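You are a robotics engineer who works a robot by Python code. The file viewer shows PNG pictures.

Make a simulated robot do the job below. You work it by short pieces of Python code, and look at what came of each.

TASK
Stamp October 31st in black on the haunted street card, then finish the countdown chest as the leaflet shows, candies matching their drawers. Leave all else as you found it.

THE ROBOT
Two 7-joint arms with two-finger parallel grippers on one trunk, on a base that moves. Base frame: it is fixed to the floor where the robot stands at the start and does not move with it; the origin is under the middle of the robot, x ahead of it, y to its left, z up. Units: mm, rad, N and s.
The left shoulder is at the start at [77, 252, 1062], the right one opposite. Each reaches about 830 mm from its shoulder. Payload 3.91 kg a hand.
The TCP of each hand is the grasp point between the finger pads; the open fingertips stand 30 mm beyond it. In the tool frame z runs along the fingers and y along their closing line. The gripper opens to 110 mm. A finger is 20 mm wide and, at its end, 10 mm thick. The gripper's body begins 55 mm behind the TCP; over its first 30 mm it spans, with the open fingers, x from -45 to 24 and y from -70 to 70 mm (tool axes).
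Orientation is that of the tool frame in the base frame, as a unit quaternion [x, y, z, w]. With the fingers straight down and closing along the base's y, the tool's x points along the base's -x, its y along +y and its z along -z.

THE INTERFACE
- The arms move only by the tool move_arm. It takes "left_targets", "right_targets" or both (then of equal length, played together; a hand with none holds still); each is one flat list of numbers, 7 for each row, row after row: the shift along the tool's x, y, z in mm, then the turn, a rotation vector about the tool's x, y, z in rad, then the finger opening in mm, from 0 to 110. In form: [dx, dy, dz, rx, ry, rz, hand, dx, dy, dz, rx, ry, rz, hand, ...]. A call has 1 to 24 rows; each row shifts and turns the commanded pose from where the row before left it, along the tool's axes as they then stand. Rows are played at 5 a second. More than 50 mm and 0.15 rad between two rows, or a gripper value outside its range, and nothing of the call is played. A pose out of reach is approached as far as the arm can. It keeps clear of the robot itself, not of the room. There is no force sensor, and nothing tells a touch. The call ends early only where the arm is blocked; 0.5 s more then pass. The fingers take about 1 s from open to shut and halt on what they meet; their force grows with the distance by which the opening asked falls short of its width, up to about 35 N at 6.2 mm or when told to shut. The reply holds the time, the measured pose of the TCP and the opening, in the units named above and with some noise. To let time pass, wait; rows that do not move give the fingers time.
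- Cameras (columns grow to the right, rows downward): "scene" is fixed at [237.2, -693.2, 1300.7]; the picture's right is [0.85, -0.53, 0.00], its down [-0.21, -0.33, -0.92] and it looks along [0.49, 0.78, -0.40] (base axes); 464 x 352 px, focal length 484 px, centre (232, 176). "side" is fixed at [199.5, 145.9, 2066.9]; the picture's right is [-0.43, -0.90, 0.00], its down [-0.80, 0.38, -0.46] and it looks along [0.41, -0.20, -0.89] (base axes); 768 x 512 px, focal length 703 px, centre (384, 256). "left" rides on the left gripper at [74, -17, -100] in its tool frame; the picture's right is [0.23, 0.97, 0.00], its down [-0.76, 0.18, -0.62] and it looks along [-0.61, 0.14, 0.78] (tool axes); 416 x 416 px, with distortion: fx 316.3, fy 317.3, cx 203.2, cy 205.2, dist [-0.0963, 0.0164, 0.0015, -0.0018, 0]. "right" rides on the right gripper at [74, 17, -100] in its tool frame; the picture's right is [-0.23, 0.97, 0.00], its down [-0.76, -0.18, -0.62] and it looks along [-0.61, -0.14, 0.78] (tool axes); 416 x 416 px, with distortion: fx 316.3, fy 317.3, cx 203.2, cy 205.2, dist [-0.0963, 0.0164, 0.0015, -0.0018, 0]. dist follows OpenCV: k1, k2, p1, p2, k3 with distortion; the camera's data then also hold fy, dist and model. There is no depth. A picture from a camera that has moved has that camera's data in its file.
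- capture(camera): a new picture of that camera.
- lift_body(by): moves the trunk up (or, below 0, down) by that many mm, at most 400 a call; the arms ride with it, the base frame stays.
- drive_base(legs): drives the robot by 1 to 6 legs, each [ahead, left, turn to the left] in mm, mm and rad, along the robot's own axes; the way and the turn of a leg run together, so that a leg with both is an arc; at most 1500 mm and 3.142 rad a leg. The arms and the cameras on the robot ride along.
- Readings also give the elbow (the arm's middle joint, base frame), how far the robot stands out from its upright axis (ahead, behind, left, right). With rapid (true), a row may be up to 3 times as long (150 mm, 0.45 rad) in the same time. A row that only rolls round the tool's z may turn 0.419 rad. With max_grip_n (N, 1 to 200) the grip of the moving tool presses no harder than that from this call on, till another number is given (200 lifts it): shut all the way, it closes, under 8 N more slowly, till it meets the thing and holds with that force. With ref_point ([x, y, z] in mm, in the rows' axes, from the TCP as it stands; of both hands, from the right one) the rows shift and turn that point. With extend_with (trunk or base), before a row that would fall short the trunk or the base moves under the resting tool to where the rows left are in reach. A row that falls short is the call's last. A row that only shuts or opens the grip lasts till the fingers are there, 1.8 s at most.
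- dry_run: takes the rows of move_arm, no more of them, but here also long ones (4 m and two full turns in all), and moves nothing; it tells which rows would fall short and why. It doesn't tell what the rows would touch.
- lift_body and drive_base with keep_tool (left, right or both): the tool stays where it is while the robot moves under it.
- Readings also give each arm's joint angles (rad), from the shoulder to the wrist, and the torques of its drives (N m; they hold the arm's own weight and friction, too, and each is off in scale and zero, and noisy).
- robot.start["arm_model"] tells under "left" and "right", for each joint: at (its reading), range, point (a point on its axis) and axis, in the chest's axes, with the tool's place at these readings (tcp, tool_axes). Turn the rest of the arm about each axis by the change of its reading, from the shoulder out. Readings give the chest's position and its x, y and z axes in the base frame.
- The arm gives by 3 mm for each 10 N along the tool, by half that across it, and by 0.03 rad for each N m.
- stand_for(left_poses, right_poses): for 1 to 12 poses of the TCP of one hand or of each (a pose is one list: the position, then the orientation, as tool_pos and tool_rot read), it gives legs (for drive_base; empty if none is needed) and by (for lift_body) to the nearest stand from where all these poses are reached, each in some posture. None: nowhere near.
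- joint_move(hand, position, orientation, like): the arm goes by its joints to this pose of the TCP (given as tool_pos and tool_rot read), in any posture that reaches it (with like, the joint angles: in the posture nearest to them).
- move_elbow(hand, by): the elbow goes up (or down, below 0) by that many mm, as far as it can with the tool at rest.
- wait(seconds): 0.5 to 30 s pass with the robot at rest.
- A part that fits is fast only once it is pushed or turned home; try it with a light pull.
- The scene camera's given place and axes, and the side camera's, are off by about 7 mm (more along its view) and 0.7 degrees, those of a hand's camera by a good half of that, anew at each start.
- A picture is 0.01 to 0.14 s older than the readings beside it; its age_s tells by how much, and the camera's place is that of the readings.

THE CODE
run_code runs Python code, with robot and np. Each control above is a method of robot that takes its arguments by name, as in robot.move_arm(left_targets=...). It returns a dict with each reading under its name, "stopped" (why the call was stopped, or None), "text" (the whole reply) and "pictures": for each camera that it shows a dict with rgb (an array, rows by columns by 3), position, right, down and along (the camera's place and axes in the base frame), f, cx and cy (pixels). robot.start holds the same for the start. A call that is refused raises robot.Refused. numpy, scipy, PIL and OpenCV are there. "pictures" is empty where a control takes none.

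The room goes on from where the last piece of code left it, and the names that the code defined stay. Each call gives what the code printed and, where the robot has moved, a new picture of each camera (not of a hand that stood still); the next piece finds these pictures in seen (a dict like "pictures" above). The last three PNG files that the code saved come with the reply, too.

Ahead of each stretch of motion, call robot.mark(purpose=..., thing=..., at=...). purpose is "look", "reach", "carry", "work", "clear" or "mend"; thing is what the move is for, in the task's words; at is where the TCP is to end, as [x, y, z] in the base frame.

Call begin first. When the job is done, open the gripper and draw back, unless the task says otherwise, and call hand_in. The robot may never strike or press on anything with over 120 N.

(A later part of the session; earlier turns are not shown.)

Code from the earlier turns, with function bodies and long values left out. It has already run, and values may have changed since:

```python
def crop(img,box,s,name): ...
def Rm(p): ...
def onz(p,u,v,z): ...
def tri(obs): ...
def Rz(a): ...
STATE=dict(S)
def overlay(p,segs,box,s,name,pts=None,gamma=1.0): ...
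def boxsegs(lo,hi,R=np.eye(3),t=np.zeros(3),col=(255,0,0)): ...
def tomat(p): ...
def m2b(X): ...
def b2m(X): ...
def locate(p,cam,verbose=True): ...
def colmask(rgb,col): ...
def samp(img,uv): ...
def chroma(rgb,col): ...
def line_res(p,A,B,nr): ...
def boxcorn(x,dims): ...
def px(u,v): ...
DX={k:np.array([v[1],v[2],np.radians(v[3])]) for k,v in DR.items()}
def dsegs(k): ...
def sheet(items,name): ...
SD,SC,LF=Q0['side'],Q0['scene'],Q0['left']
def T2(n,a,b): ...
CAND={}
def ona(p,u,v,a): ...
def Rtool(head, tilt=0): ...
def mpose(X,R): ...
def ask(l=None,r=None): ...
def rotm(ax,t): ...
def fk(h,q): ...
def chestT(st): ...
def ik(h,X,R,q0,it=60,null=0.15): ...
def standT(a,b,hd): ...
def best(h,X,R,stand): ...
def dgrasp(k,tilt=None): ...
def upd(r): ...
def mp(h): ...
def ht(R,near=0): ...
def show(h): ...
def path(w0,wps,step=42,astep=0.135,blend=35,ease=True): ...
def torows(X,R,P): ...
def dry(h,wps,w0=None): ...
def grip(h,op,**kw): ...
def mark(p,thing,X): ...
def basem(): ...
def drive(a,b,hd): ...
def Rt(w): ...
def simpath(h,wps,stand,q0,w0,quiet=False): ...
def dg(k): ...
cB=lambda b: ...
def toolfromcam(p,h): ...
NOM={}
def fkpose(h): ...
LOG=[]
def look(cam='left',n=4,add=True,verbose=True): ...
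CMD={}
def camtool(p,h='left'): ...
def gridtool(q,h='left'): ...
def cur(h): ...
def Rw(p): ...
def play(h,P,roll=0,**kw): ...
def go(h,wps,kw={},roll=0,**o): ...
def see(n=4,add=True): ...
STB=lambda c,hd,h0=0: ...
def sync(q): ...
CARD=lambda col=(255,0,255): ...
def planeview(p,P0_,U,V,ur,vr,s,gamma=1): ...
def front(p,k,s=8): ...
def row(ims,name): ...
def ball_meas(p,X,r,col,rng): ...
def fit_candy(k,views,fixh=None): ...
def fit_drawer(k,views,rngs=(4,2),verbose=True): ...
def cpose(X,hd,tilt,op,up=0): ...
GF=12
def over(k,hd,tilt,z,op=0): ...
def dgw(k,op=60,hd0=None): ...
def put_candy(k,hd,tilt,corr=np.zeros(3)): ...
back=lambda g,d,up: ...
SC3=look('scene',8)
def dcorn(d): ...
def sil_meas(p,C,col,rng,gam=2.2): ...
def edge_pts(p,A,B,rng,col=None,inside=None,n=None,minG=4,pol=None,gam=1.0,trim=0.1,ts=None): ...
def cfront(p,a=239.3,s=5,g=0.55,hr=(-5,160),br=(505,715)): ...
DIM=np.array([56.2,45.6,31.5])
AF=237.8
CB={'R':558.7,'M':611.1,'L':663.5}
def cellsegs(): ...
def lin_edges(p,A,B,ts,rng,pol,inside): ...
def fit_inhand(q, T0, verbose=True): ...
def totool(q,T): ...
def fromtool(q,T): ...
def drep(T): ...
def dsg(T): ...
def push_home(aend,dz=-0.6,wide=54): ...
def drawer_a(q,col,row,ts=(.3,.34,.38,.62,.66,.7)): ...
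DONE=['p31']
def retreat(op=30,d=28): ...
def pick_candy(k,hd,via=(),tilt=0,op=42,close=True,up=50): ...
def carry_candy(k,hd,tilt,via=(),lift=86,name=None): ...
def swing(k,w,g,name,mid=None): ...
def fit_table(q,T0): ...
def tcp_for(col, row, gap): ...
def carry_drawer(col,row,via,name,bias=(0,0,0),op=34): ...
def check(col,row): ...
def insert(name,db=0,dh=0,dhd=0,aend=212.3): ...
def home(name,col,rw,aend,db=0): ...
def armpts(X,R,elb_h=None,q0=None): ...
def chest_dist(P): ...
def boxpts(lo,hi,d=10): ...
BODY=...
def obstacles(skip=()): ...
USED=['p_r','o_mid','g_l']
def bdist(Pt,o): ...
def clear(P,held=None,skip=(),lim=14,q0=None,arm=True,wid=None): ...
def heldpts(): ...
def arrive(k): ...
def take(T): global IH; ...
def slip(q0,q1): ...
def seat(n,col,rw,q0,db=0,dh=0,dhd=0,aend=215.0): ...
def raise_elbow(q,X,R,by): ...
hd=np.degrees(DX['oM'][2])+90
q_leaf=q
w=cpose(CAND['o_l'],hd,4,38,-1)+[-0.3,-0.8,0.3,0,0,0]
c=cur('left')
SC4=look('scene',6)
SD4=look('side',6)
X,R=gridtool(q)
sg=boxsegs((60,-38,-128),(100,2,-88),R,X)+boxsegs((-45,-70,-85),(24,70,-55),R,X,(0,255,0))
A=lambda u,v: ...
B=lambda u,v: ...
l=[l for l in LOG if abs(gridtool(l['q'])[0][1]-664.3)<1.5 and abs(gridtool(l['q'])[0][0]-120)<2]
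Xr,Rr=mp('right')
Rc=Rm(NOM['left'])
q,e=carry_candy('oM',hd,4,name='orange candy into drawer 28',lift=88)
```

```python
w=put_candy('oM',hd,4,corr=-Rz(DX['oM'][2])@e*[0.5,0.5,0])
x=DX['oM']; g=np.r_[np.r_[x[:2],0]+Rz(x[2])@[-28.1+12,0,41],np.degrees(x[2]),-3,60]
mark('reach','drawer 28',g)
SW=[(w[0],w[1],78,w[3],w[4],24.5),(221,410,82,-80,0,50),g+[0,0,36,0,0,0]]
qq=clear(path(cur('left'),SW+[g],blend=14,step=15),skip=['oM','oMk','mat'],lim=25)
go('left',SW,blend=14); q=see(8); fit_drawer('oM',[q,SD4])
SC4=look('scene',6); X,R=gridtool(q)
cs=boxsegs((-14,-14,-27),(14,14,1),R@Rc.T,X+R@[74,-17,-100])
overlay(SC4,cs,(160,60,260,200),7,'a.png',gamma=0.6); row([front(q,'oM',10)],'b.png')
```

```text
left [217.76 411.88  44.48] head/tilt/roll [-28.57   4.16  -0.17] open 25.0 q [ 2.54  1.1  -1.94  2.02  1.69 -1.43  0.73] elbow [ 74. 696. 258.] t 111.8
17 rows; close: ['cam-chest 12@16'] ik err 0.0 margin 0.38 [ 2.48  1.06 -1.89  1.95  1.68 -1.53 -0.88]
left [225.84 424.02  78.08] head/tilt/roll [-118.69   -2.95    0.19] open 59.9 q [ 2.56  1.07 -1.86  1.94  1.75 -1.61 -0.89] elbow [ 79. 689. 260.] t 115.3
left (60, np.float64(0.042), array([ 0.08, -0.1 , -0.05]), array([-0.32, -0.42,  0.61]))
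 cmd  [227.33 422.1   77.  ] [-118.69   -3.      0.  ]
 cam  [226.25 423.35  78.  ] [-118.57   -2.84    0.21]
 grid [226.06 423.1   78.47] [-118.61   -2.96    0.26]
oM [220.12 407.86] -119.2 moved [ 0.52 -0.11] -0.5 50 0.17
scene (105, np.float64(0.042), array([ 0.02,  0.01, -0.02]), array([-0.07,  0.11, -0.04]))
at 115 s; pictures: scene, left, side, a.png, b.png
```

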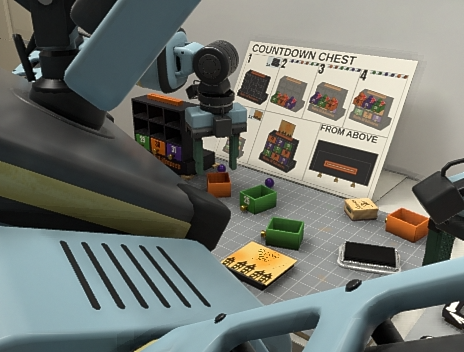

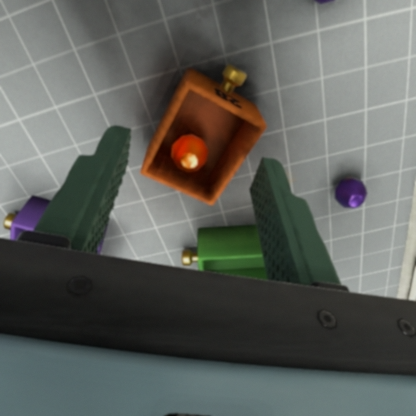

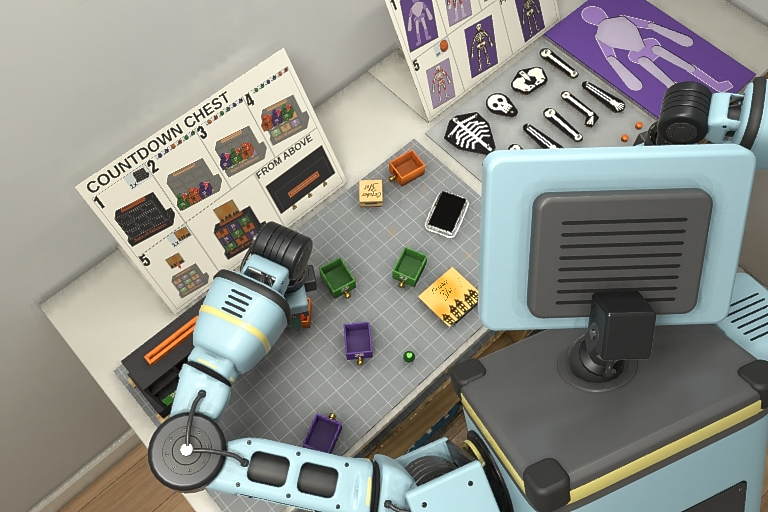

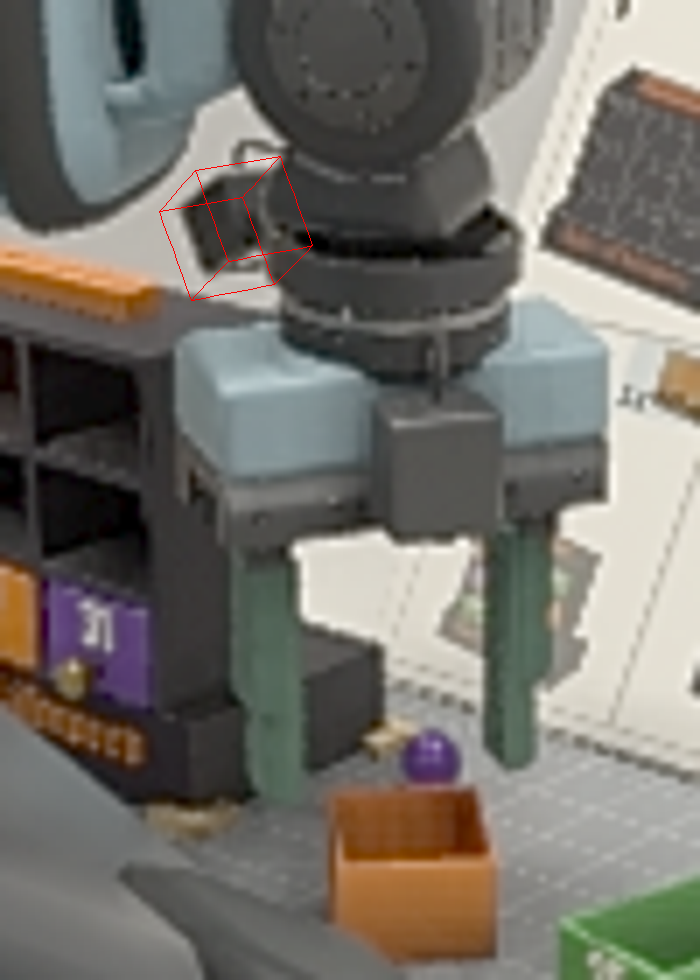

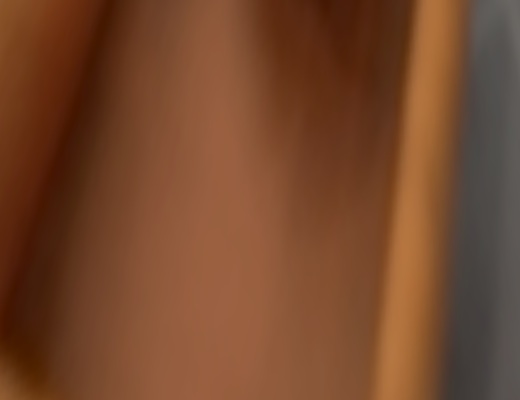

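```python
Cn=np.array([onz(q,u,v,31.5) for u,v in [(184,80),(267,130),(211,205),(141,173)]]); print(Cn)
d=(Cn[2]+Cn[3]-Cn[0]-Cn[1]); DX['oM']=np.r_[Cn.mean(0)[:2],np.arctan2(d[1],d[0])]
for i in range(2): fit_drawer('oM',[q,SC4],rngs=(6,3,2))
overlay(q,dsegs('oM')+dsegs('g25')+dsegs('p26'),(0,30,416,300),3.3,'a.png',gamma=0.7); row([front(q,'oM',10)],'b.png')
```

```text
[[232.17 457.65  31.5 ]
 [265.28 423.11  31.5 ]
 [226.44 386.13  31.5 ]
 [195.27 417.25  31.5 ]]
oM [230.25 421.16] -134.5 moved [0.46 0.13] -0.1 70 0.16
oM [230.25 421.16] -134.5 moved [0. 0.] -0.0 70 0.16
at 115 s; pictures: a.png, b.png
```

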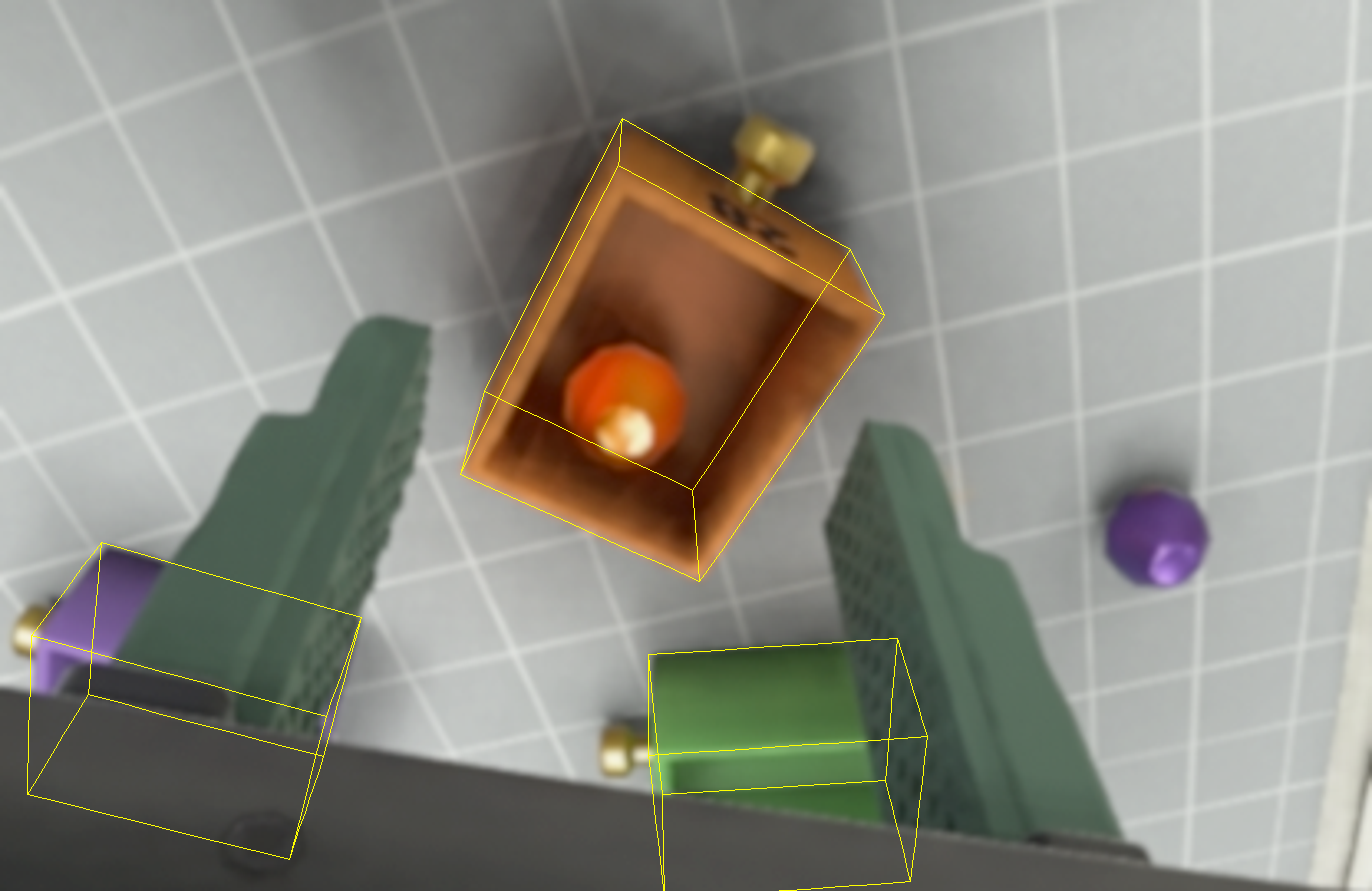

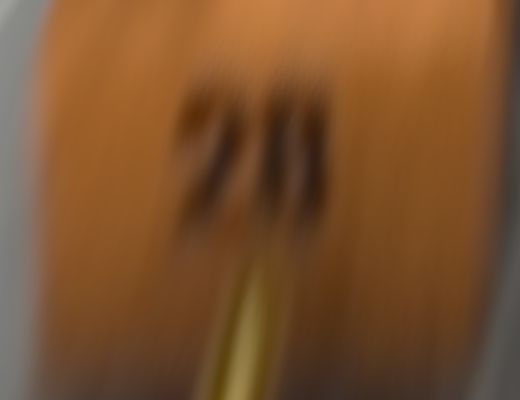

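```python
x=DX['oM']
for back_,tl,z in [(10,-3,41),(12,-3,41),(12,-5,42),(13,-6,43)]:
    g=np.r_[np.r_[x[:2],0]+Rz(x[2])@[-28.1+back_,0,z],np.degrees(x[2]),tl,60]
    print(back_,tl,end=' '); clear(path(cur('left'),[g+[0,0,30,0,0,0],g],blend=10,step=10),skip=['mat'],lim=20)
```

```text
10 -3 6 rows; close: ['fing-oM 7@3', 'cam-chest 7@5'] ik err 0.0 margin 0.41 [ 2.49  1.09 -1.89  1.91  1.67 -1.53 -1.21]
12 -3 6 rows; close: ['fing-oM 7@3', 'cam-chest 9@5'] ik err 0.0 margin 0.41 [ 2.49  1.08 -1.89  1.92  1.67 -1.53 -1.21]
12 -5 6 rows; close: ['fing-oM 7@5', 'cam-chest 13@5'] ik err 0.0 margin 0.40 [ 2.49  1.08 -1.89  1.93  1.64 -1.54 -1.19]
13 -6 6 rows; close: ['fing-oM 7@4', 'cam-chest 16@5'] ik err 0.0 margin 0.40 [ 2.5   1.07 -1.9   1.94  1.63 -1.55 -1.17]
at 115 s; pictures: none, as the robot has not moved
```

```python
g=np.r_[np.r_[x[:2],0]+Rz(x[2])@[-28.1+11,0,41.5],np.degrees(x[2]),-4,62]+[0.3,-0.8,0,0,0,0]
mark('reach','drawer 28',g)
go('left',[g+[0,0,32,0,0,0],g],blend=6,step=18)
q=see(6); X,R=gridtool(q); fit_drawer('oM',[q,SC4]); x=DX['oM']
T=(np.r_[x[:2],0]+Rz(x[2])@[-DIM[0]/2,0,0],Rz(x[2])); e=T[1].T@(X-T[0]); print(e)
if abs(e[1])<3:
    grip('left',34,max_grip_n=GF); q=see(8,add=False); X,R=gridtool(q)
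    hd=np.radians(ht(R)[0]); Rd=Rz(hd); e=Rd.T@(T[0]-X); t=X+Rd@[e[0],0.35,0]; t[2]=0; IH=totool(q,(t,Rd)); print(IH[0])
    overlay(q,dsg((t,Rd)),(80,40,320,280),4.5,'a.png',gamma=0.7); row([front(q,'oM',10)],'b.png')
```

```text
left [242.03 435.63  42.08] head/tilt/roll [-134.32   -3.91   -0.02] open 62.0 q [ 2.48  1.09 -1.89  1.92  1.66 -1.53 -1.2 ] elbow [ 78. 691. 245.] t 116.8
left (29, np.float64(0.03), array([ 0.11, -0.05,  0.11]), array([0.32, 0.6 , 1.26]))
 cmd  [242.53 432.57  41.5 ] [-134.47   -4.      0.  ]
 cam  [241.56 433.72  40.27] [-134.4    -3.83    0.04]
 grid [242.08 434.44  41.39] [-134.29   -3.94   -0.  ]
oM [230.49 421.67] -134.3 moved [0.24 0.51] 0.1 49 0.27
[10.86 -0.63 41.39]
left [242.   435.53  41.88] head/tilt/roll [-134.32   -3.91   -0.02] open 45.4 q [ 2.48  1.09 -1.89  1.92  1.66 -1.53 -1.2 ] elbow [ 78. 691. 245.] t 118.6
left (34, np.float64(0.033), array([ 0.11, -0.07,  0.11]), array([0.26, 0.52, 1.48]))
 cmd  [242.53 432.57  41.5 ] [-134.47   -4.      0.  ]
 cam  [241.6  433.68  40.08] [-134.41   -3.83    0.08]
 grid [242.1  434.32  41.41] [-134.3    -3.96    0.05]
[ 8.06  0.31 42.07]
at 119 s; pictures: scene, left, side, a.png, b.png
```

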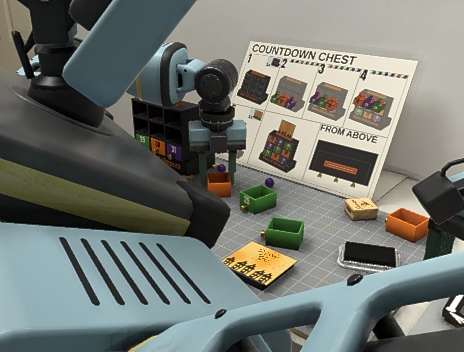

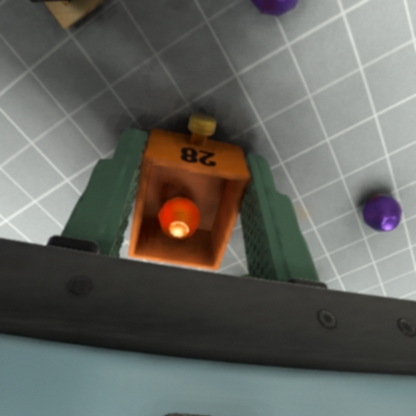

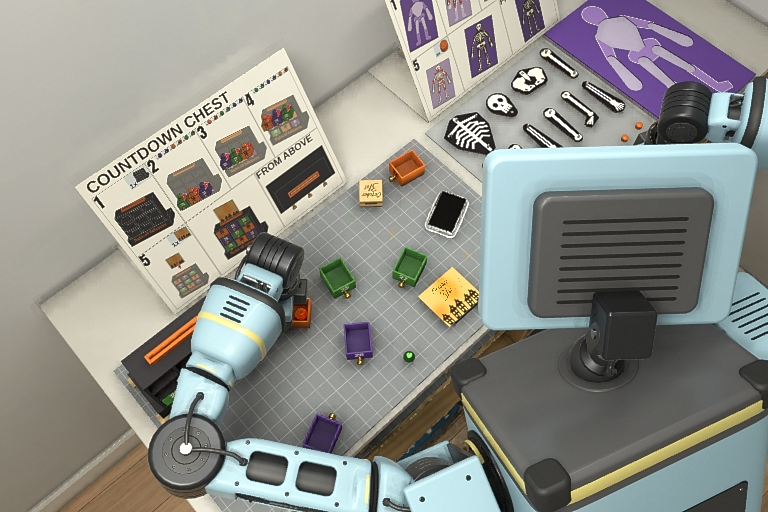

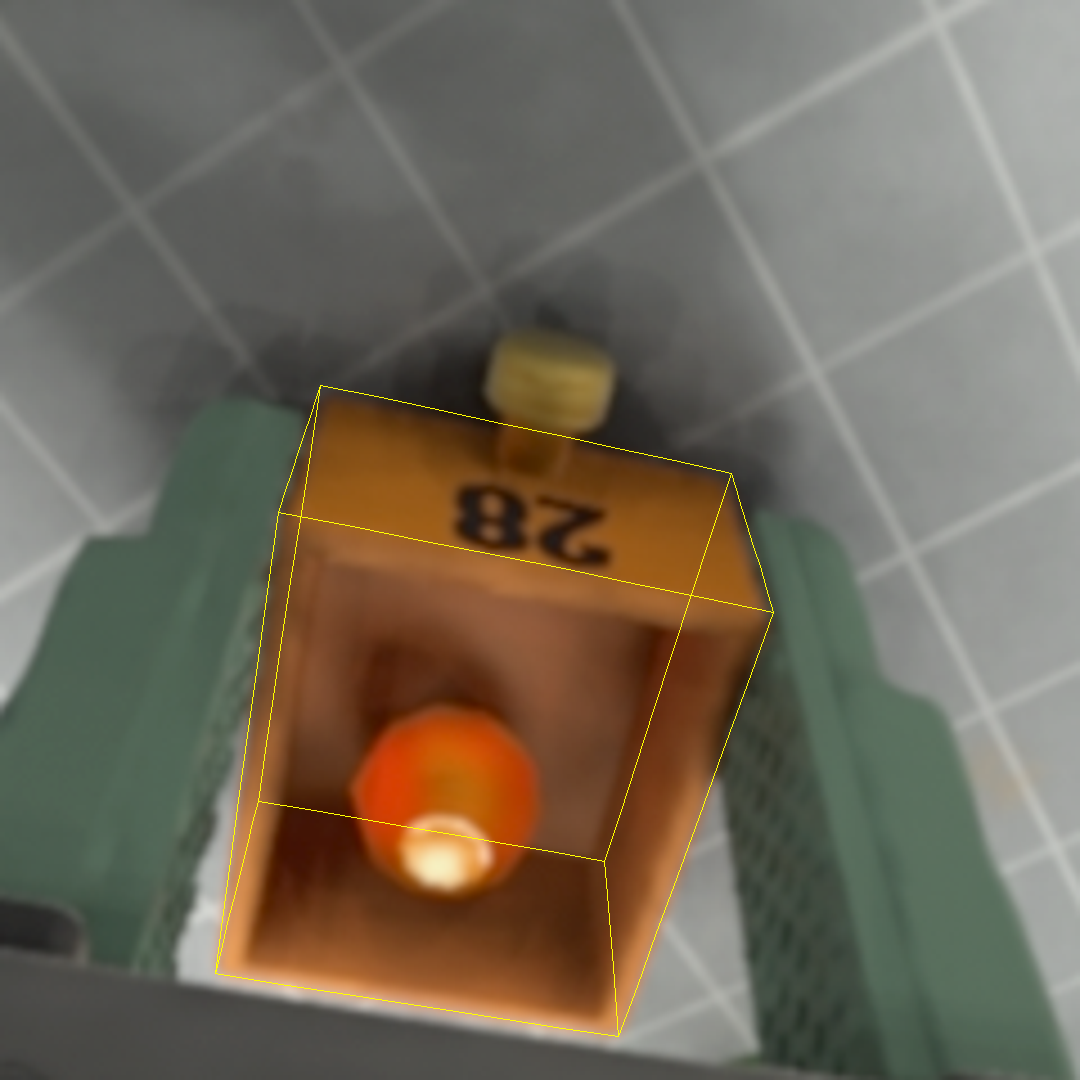

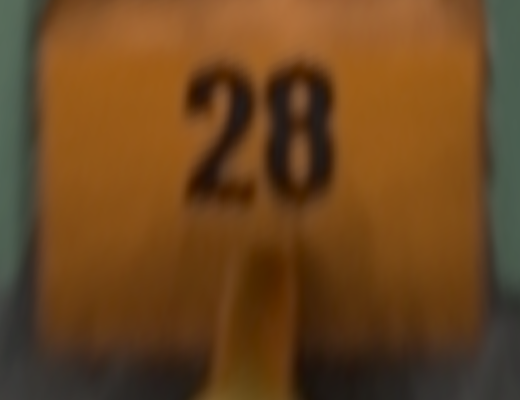

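```python
CH=[35.2,73.7,112.1]
c=cur('left'); X,R=tcp_for('R',1,5); print(X,ht(R))
VIA=[(c[0]-3,c[1]-3,100,c[3],-4,34),(178,470,120,-62,-4,34),(162,548,120,-8,-4,34)]
clear(path(c,VIA+[(X[0]-16,X[1],X[2]+2,0,-4,34),(220,X[1],X[2],0,-4,34)],blend=14,step=20),heldpts(),skip=['oM','oMk','mat'],lim=25,wid=46)
dry('left',VIA+[(220,X[1],X[2],0,-4,34),(181,X[1],110,0,30,34),(214,X[1],110,0,30,34)])
```

```text
[187.54 558.35 116.36] (np.float64(-2.5347386501426616e-15), np.float64(-3.9554834109222288), np.float64(0.051143123898953556))
24 rows; close: ['held-chest 0@21', 'fing-chest 3@23', 'body-holder 8@23', 'cam-chest 17@0', 'body-chest 18@23', 'fing-holder 22@23', 'held-p31K 25@23'] ik err 0.0 margin 0.14 [ 2.75  1.36 -1.93  1.85  1.81 -1.82  0.83]
6 rows: every row is in reach
at 119 s; pictures: scene, side
```

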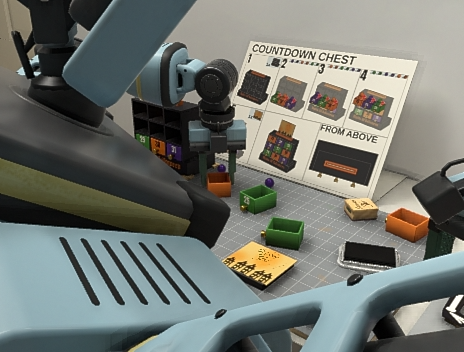

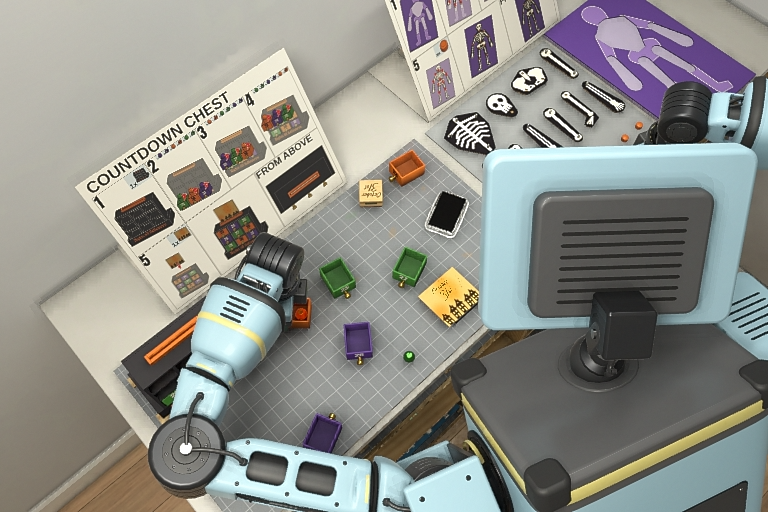

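```python
q,e=carry_drawer('R',1,VIA,'drawer 28 into the middle right cell',bias=(0,-0.8,0))
SC5=look('scene',6); T=fromtool(q,IH); overlay(SC5,dsg(T)+cellsegs(),(135,95,215,180),10,'b.png',gamma=0.6);
```

```text
left [186.12 561.37 115.58] head/tilt/roll [-0.04 -3.62 -0.15] open 45.4 q [ 2.7   1.45 -1.81  1.98  1.81 -1.87  0.9 ] elbow [-11. 772. 221.] t 123.3
left (88, np.float64(0.055), array([-0.23,  0.24, -0.07]), array([-0.82,  0.31,  0.17]))
 cmd  [187.54 557.55 116.36] [-0.   -3.96  0.05]
 cam  [188.46 560.5  116.  ] [ 0.09 -3.71  0.  ]
 grid [187.23 560.32 115.83] [ 0.02 -3.95 -0.22]
 drawer front-bottom [176.3  560.47  74.42] back-bottom [232.5  560.48  74.42] ypr [ 0.02 -0.   -0.27]
 in-hand change [ 1.19  0.14 -0.77] [ 0.04  0.7  -0.04] res [np.float64(0.07), np.float64(-0.17), np.float64(0.33), np.float64(-0.17), np.float64(-0.4), np.float64(0.4)]
 drawer front-bottom [177.48 560.6   73.64] back-bottom [233.68 560.57  72.96] ypr [-0.03  0.7  -0.24]
 back end off the cell [-4.71  1.83 -1.26]
scene (119, np.float64(0.038), array([-0.01,  0.02, -0.02]), array([-0.2 ,  0.2 ,  0.42]))
at 123 s; pictures: scene, left, side, a.png, b.png
```

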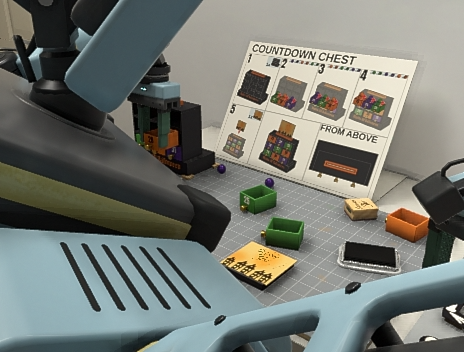

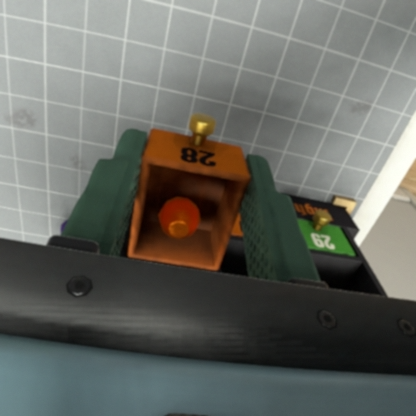

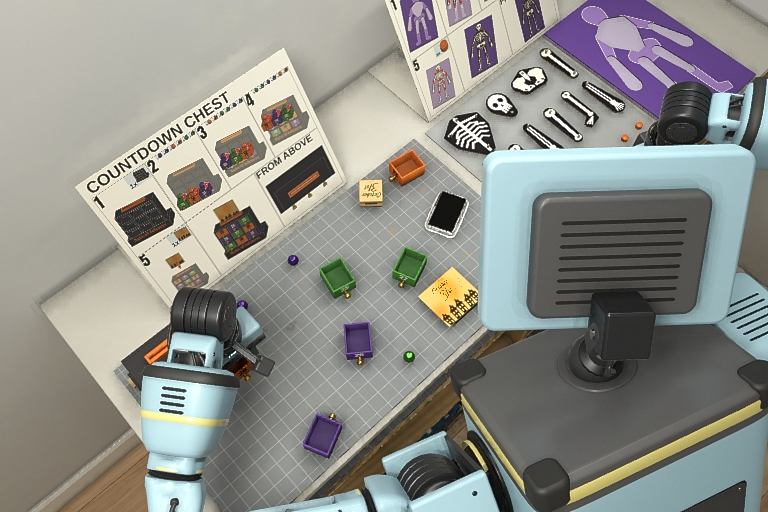

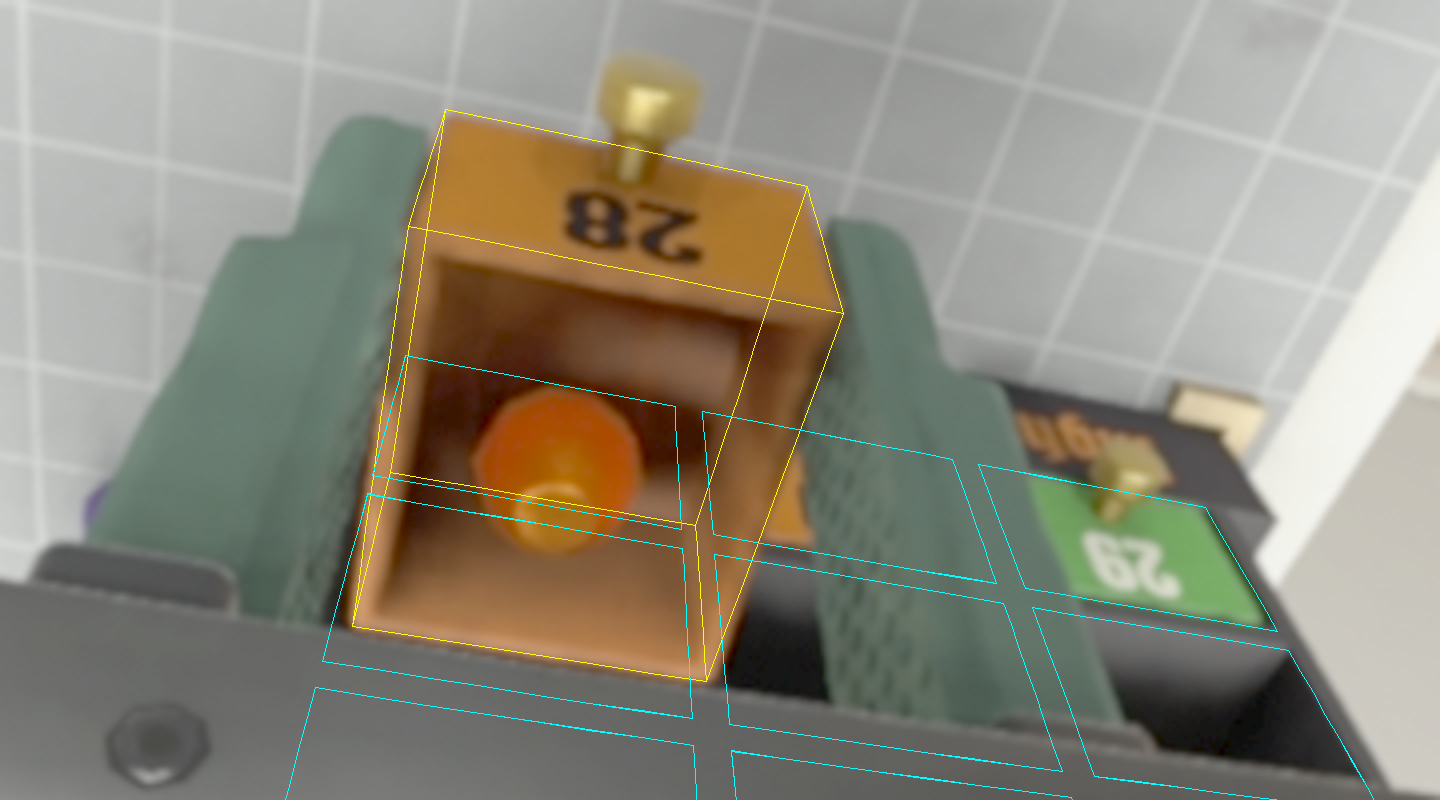

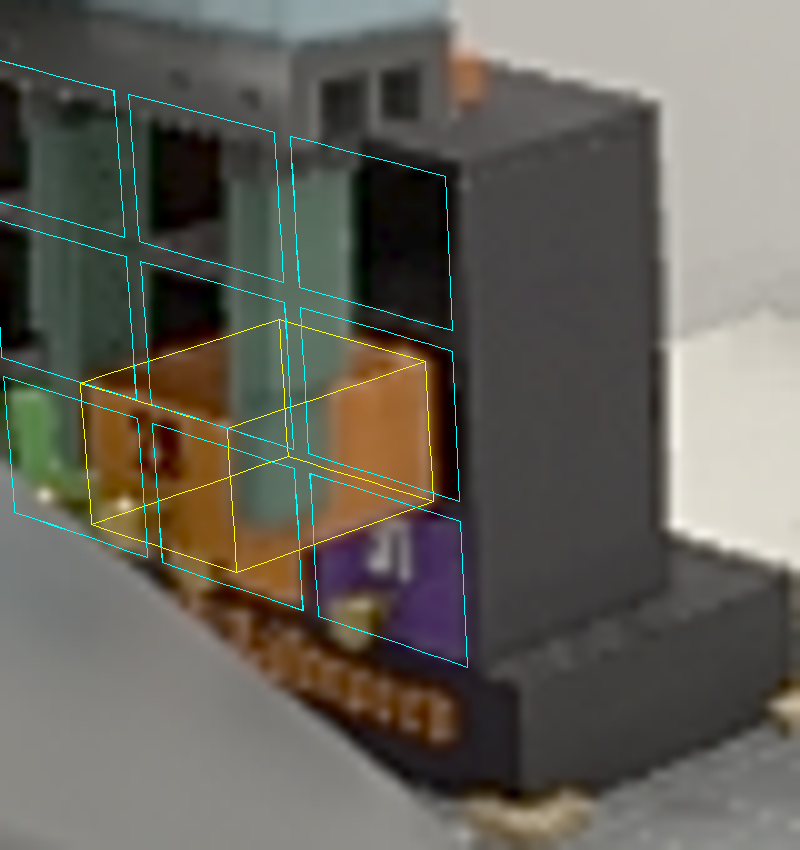

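```python
def nudge(col,rw,d):
    c=cur('left'); rl=ht(CMD['left'][1])[2]; w=c+np.r_[d,np.zeros(6-len(d))]
    play('left',np.array([w,w]),roll=rl); q=see(8); T0=fromtool(q,IH); drep(T0)
    print(' back end off the cell',T0[0]+T0[1]@[DIM[0],0,0]-[AF,CB[col],CH[rw]+1.25]); return q
q28=q; q=nudge('R',1,[2.5,-1.0,0.4]); slip(q28,q)
```

```text
left (87, np.float64(0.044), array([0.08, 0.06, 0.05]), array([ 1.05, -0.22, -0.35]))
 cmd  [190.04 556.55 116.76] [-0.   -3.96  0.05]
 cam  [188.35 558.05 116.66] [-0.05 -3.65 -0.04]
 grid [189.27 558.04 116.26] [ 0.   -3.71  0.04]
 drawer front-bottom [178.51 558.38  74.81] back-bottom [234.71 558.38  75.05] ypr [ 0.   -0.25 -0.01]
 back end off the cell [-3.09 -0.32  0.1 ]
 slip px 0 0 1.0
at 124 s; pictures: scene, side
```

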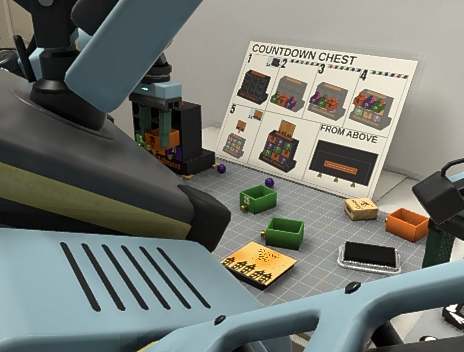

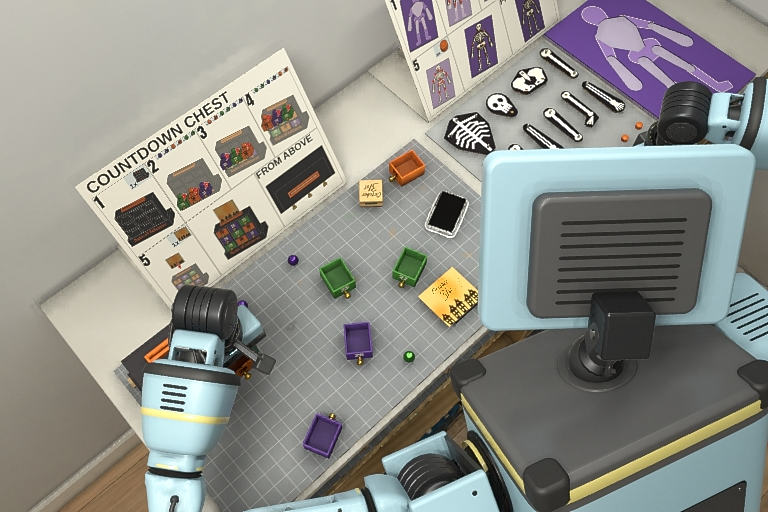

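```python
c=cur('left'); w=c+[0,0.35,0,0,0,0]; mark('work','slide drawer 28 into its cell',np.r_[221,w[1:3]]); tq0=np.array(STATE['left_joint torques'])
play('left',np.array([np.r_[a,w[1:]] for a in (192,195,199,205,212,218,221.5)]),roll=0.05); show('left')
q=see(6); drep(fromtool(q,IH)); slip(q28,q); print(np.array(STATE['left_joint torques'])-tq0)
SC5=look('scene',6); T=fromtool(q,IH); overlay(SC5,[],(135,85,215,180),10,'b.png',gamma=0.6);
```

```text
left [220.8  559.04 115.88] head/tilt/roll [-0.05 -3.83  0.  ] open 45.4 q [ 2.65  1.37 -1.81  1.85  1.79 -1.84  0.83] elbow [  7. 758. 230.] t 125.5
left (69, np.float64(0.044), array([ 0.  , -0.03,  0.12]), array([-0.36, -0.24, -0.75]))
 cmd  [221.5  556.9  116.76] [-0.   -3.96  0.05]
 cam  [222.03 557.62 116.54] [-0.09 -3.77  0.03]
 grid [221.7  557.52 115.83] [ 0.03 -3.74  0.03]
 drawer front-bottom [210.92 557.85  74.37] back-bottom [267.12 557.88  74.59] ypr [ 0.03 -0.22 -0.02]
 slip px 0 0 0.95
[ 1.8   0.36  0.23 -0.29 -0.07  0.   -0.11]
scene (115, np.float64(0.035), array([-0.02,  0.01, -0.03]), array([-0.17,  0.5 ,  0.35]))
at 126 s; pictures: scene, left, side, b.png
```

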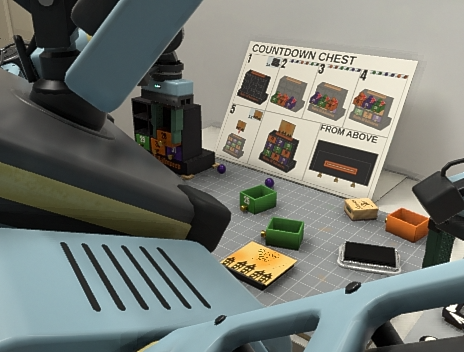

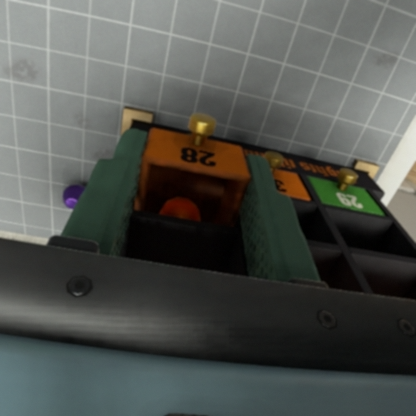

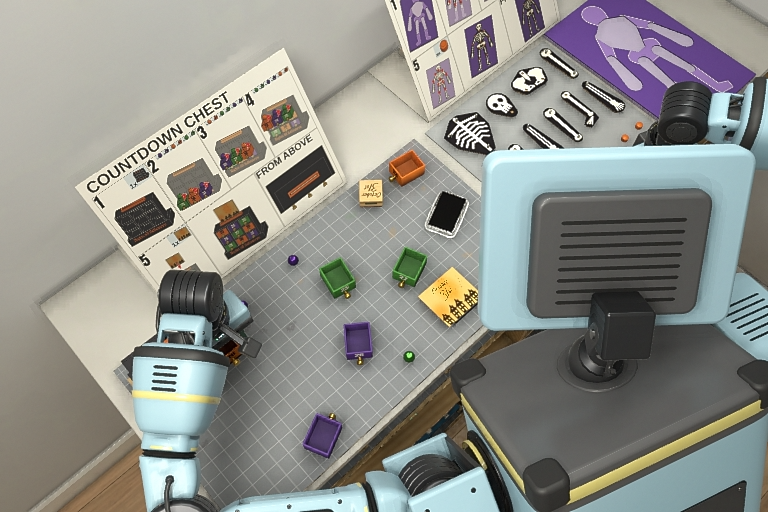

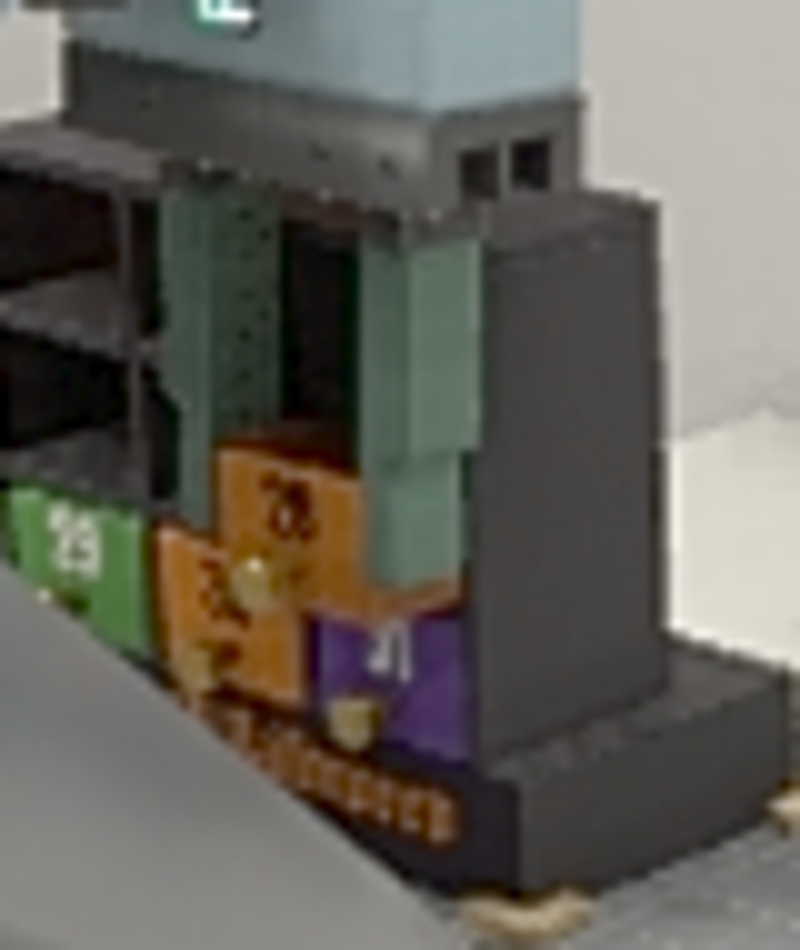

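```python
c=cur('left'); b=c[1]+0.4; mark('work','push drawer 28 home',(213.4,558.7,109))
P=[(221.2,c[1],116.3,0,-4,56),(221.2,c[1],116.3,0,-4,56),(213,b,115,0,0,56),(203,b,113.5,0,7.5,56),(194,b,112,0,15,56),(187,b,110.5,0,22.5,56),(182,b,109.3,0,30,56)]
play('left',np.array(P)); show('left'); q=see(6)
T=(np.array([211.5,558.2,73.7]),np.eye(3)); overlay(q,dsg(T)+cellsegs(),(40,60,400,300),3.5,'a.png',gamma=0.5);
```

```text
left [181.45 560.83 108.68] head/tilt/roll [-0.08 30.11 -0.11] open 56.5 q [ 2.63  1.72 -1.72  2.41  1.33 -1.58  1.  ] elbow [-83. 806. 180.] t 127.6
left (58, np.float64(0.039), array([ 0.01, -0.01,  0.07]), array([ 0.02, -1.46, -1.43]))
 cmd  [182.  557.3 109.3] [ 0. 30.  0.]
 cam  [180.4  560.15 109.95] [-0.02 30.15 -0.06]
 grid [180.42 558.84 108.54] [ 0.05 30.16 -0.04]
at 128 s; pictures: scene, left, side, a.png
```

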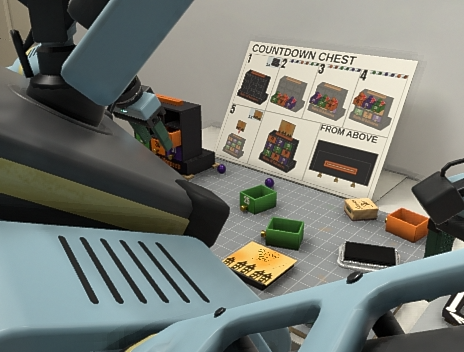

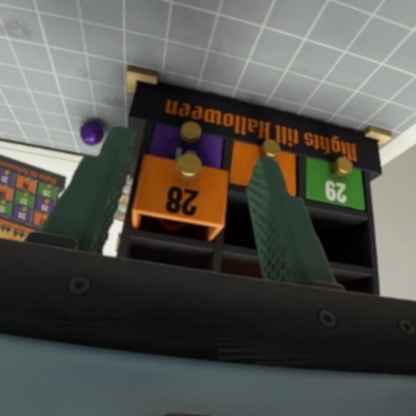

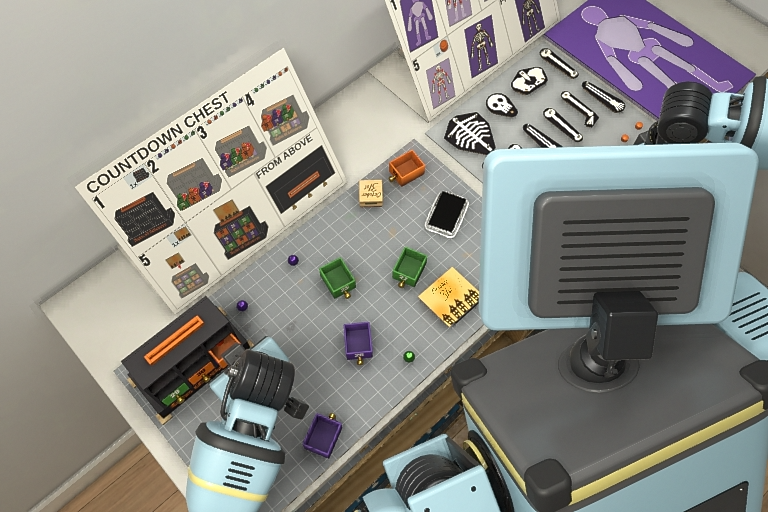

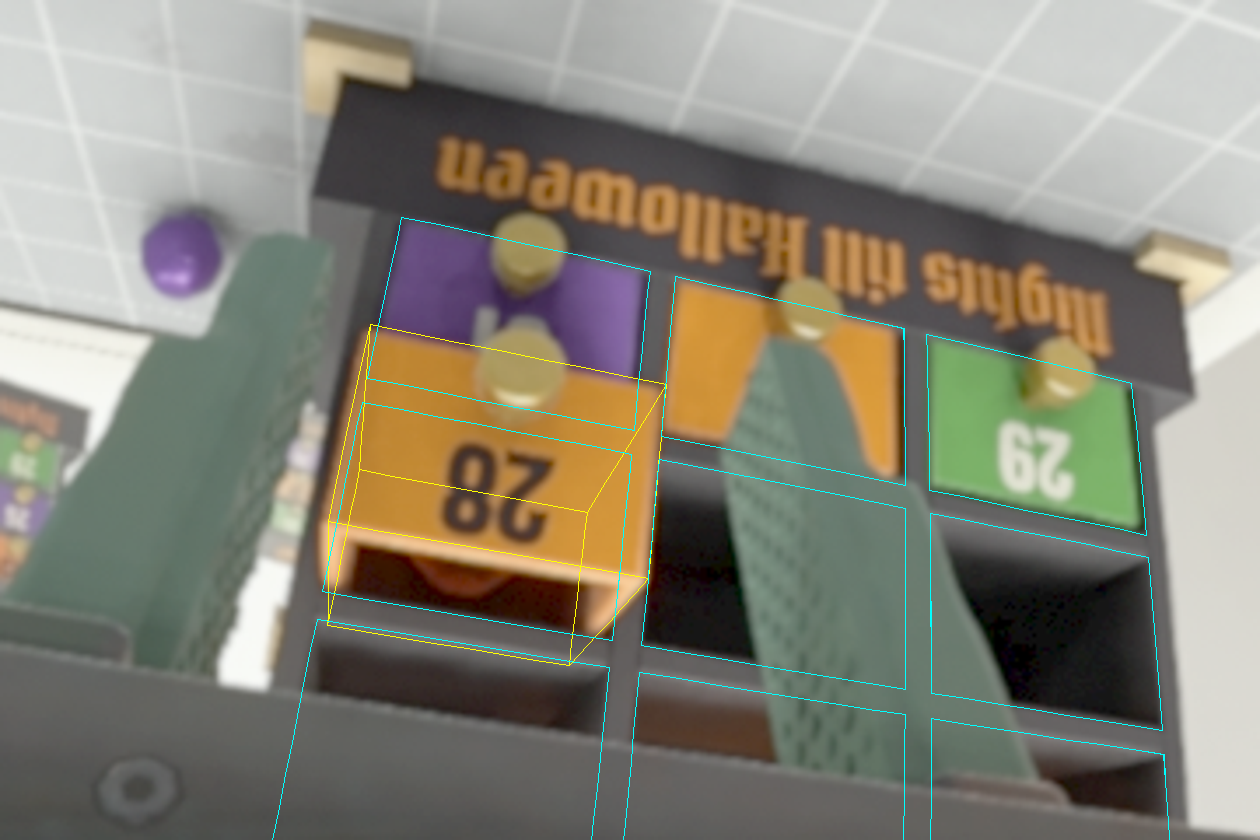

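```python
tq0=np.array(STATE['left_joint torques'])
P=[(a,557.3,109.3,0,30,op) for a,op in [(182,38),(183,25),(186,25),(192,25),(200,25),(207,25),(212,25),(214.8,25),(214.8,25)]]
play('left',np.array(P)); show('left'); q=see(8,add=False); print(np.array(STATE['left_joint torques'])-tq0)
cfront(q,a=AF,s=5,hr=(15,150),g=0.5).save('a.png')
DONE.append('oM')
hd=np.degrees(DX['g27'][2])+90; print(hd)
for k,h_ in [('g_r',-30),('g_r',0),('g_r',20),('g_m',20)]:
    w=cpose(CAND[k],h_,0,42,-1); u=w+[0,0,50,0,0,0]
    W=[retreat(30),(140,400,112,h_/2,8,36),u,w,u,over('g27',hd,0,62),over('g27',hd,0,20),over('g27',hd,0,62),back(dgw('g27'),12,38),dgw('g27'),dgw('g27')+[0,0,50,0,0,0],(150,480,115,-20,30,40),(160,611,112,0,30,40)]
    print(k,h_); clear(path(cur('left'),W,step=40,blend=10),skip=['mat','g27','g27k',k],lim=12); dry('left',W)
```

```text
left [213.81 560.49 108.28] head/tilt/roll [-0.22 30.1  -0.19] open 25.6 q [ 2.59  1.65 -1.73  2.3   1.31 -1.52  0.97] elbow [-62. 798. 192.] t 130.6
left (31, np.float64(0.039), array([0.01, 0.08, 0.04]), array([-0.21,  0.04, -1.09]))
 cmd  [214.8 557.3 109.3] [ 0. 30.  0.]
 cam  [213.62 558.39 109.61] [ 0.   30.08 -0.07]
 grid [213.33 558.51 108.35] [ 0.04 29.99 -0.07]
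[ 1.12  0.15  0.53 -0.28 -0.65  0.49  0.01]
21.82896949664486
g_r -30
49 rows; close: ['fing-card 5@37', 'fing-oMK 8@0'] ik err 2.4 margin 0.00 [ 2.69  1.9  -1.68  2.41  1.37 -1.63  0.81]
14 rows: every row is in reach
g_r 0
47 rows; close: ['fing-card 5@35', 'fing-oMK 8@0'] ik err 2.5 margin 0.00 [ 2.62  1.89 -1.63  2.41  1.38 -1.6   0.81]
14 rows: every row is in reach
g_r 20
47 rows; close: ['fing-card 5@35', 'fing-oMK 8@0'] ik err 2.5 margin 0.00 [ 2.58  1.89 -1.6   2.41  1.38 -1.59  0.81]
14 rows: every row is in reach
g_m 20
41 rows; close: ['fing-card 6@29', 'fing-oMK 8@0'] ik err 2.4 margin 0.00 [ 2.58  1.89 -1.6   2.41  1.38 -1.59  0.81]
14 rows: every row is in reach
at 131 s; pictures: scene, left, side, a.png
```

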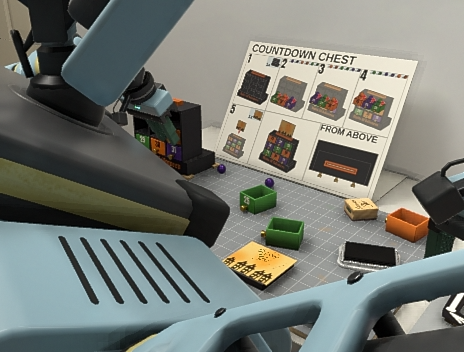

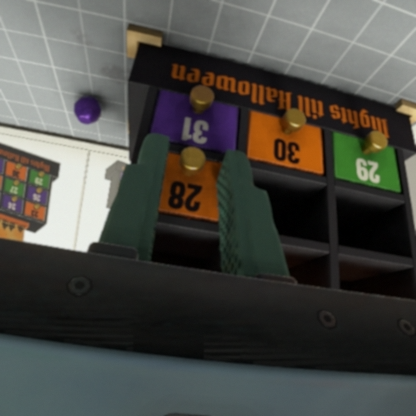

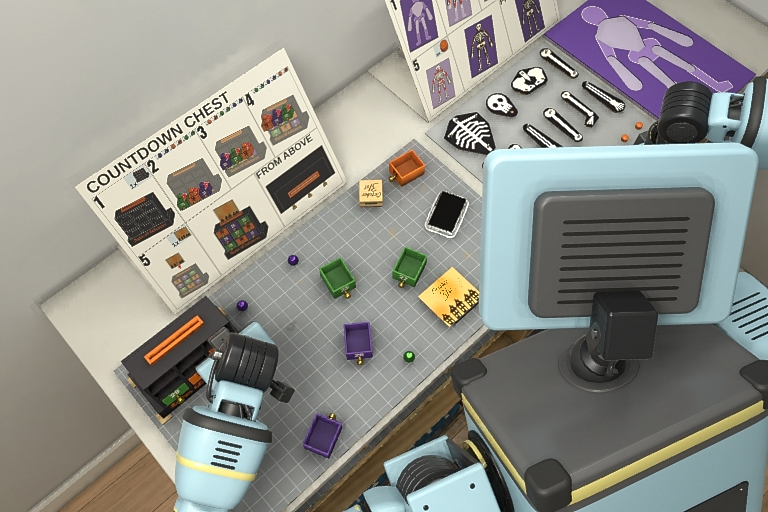

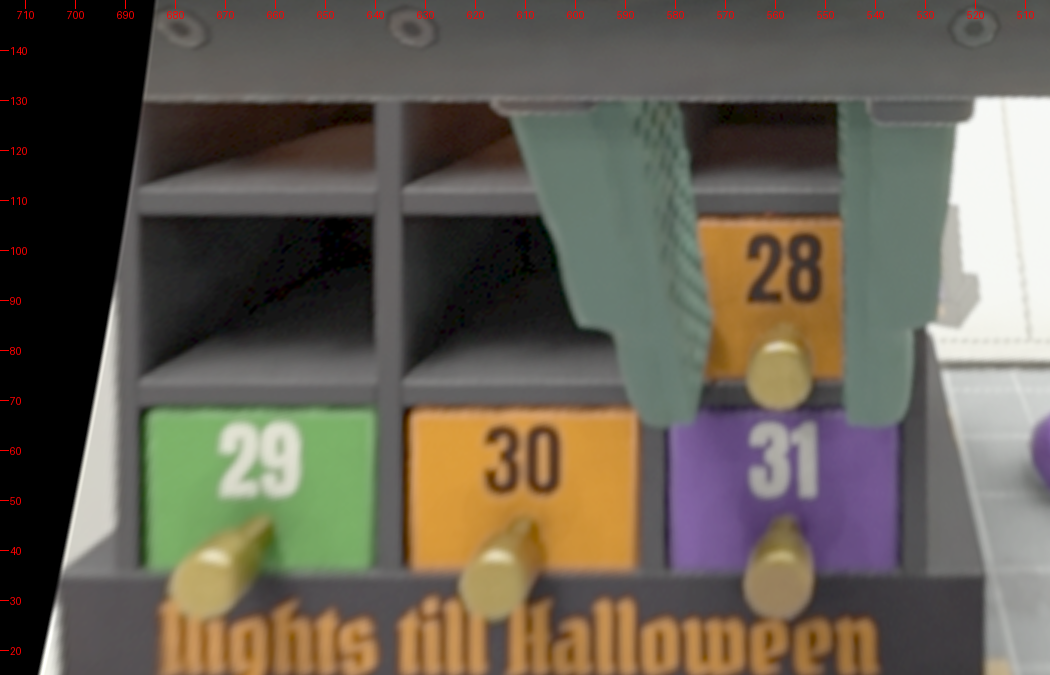

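```python
q=pick_candy('g_r',-5,[retreat(30),(165,430,112,0,8,36)]); USED.append('g_r')
```

```text
left [ 7.97 70.86 34.58] head/tilt/roll [-5.03  0.09 -0.24] open 41.2 q [ 2.38  0.02 -1.71  1.77  1.78 -1.39  1.96] elbow [124. 355. 272.] t 134.3
left (17, np.float64(0.054), array([-0.18,  0.02,  0.07]), array([0.08, 1.74, 1.39]))
 cmd  [10.43 68.37 34.  ] [-5.  0.  0.]
 cam  [ 8.92 68.22 32.43] [-5.04  0.08 -0.18]
 grid [ 8.95 69.74 33.77] [-4.97  0.07 -0.36]
g_r [10.7  68.5  10.    9.66] [13]
 candy in tool [-1.82 -0.94 23.78]
left [ 8.82 70.91 33.58] head/tilt/roll [-5.03  0.09 -0.24] open 20.1 q [ 2.38  0.02 -1.71  1.77  1.78 -1.39  1.96] elbow [124. 355. 272.] t 136.3
at 136 s; pictures: scene, left, side
```

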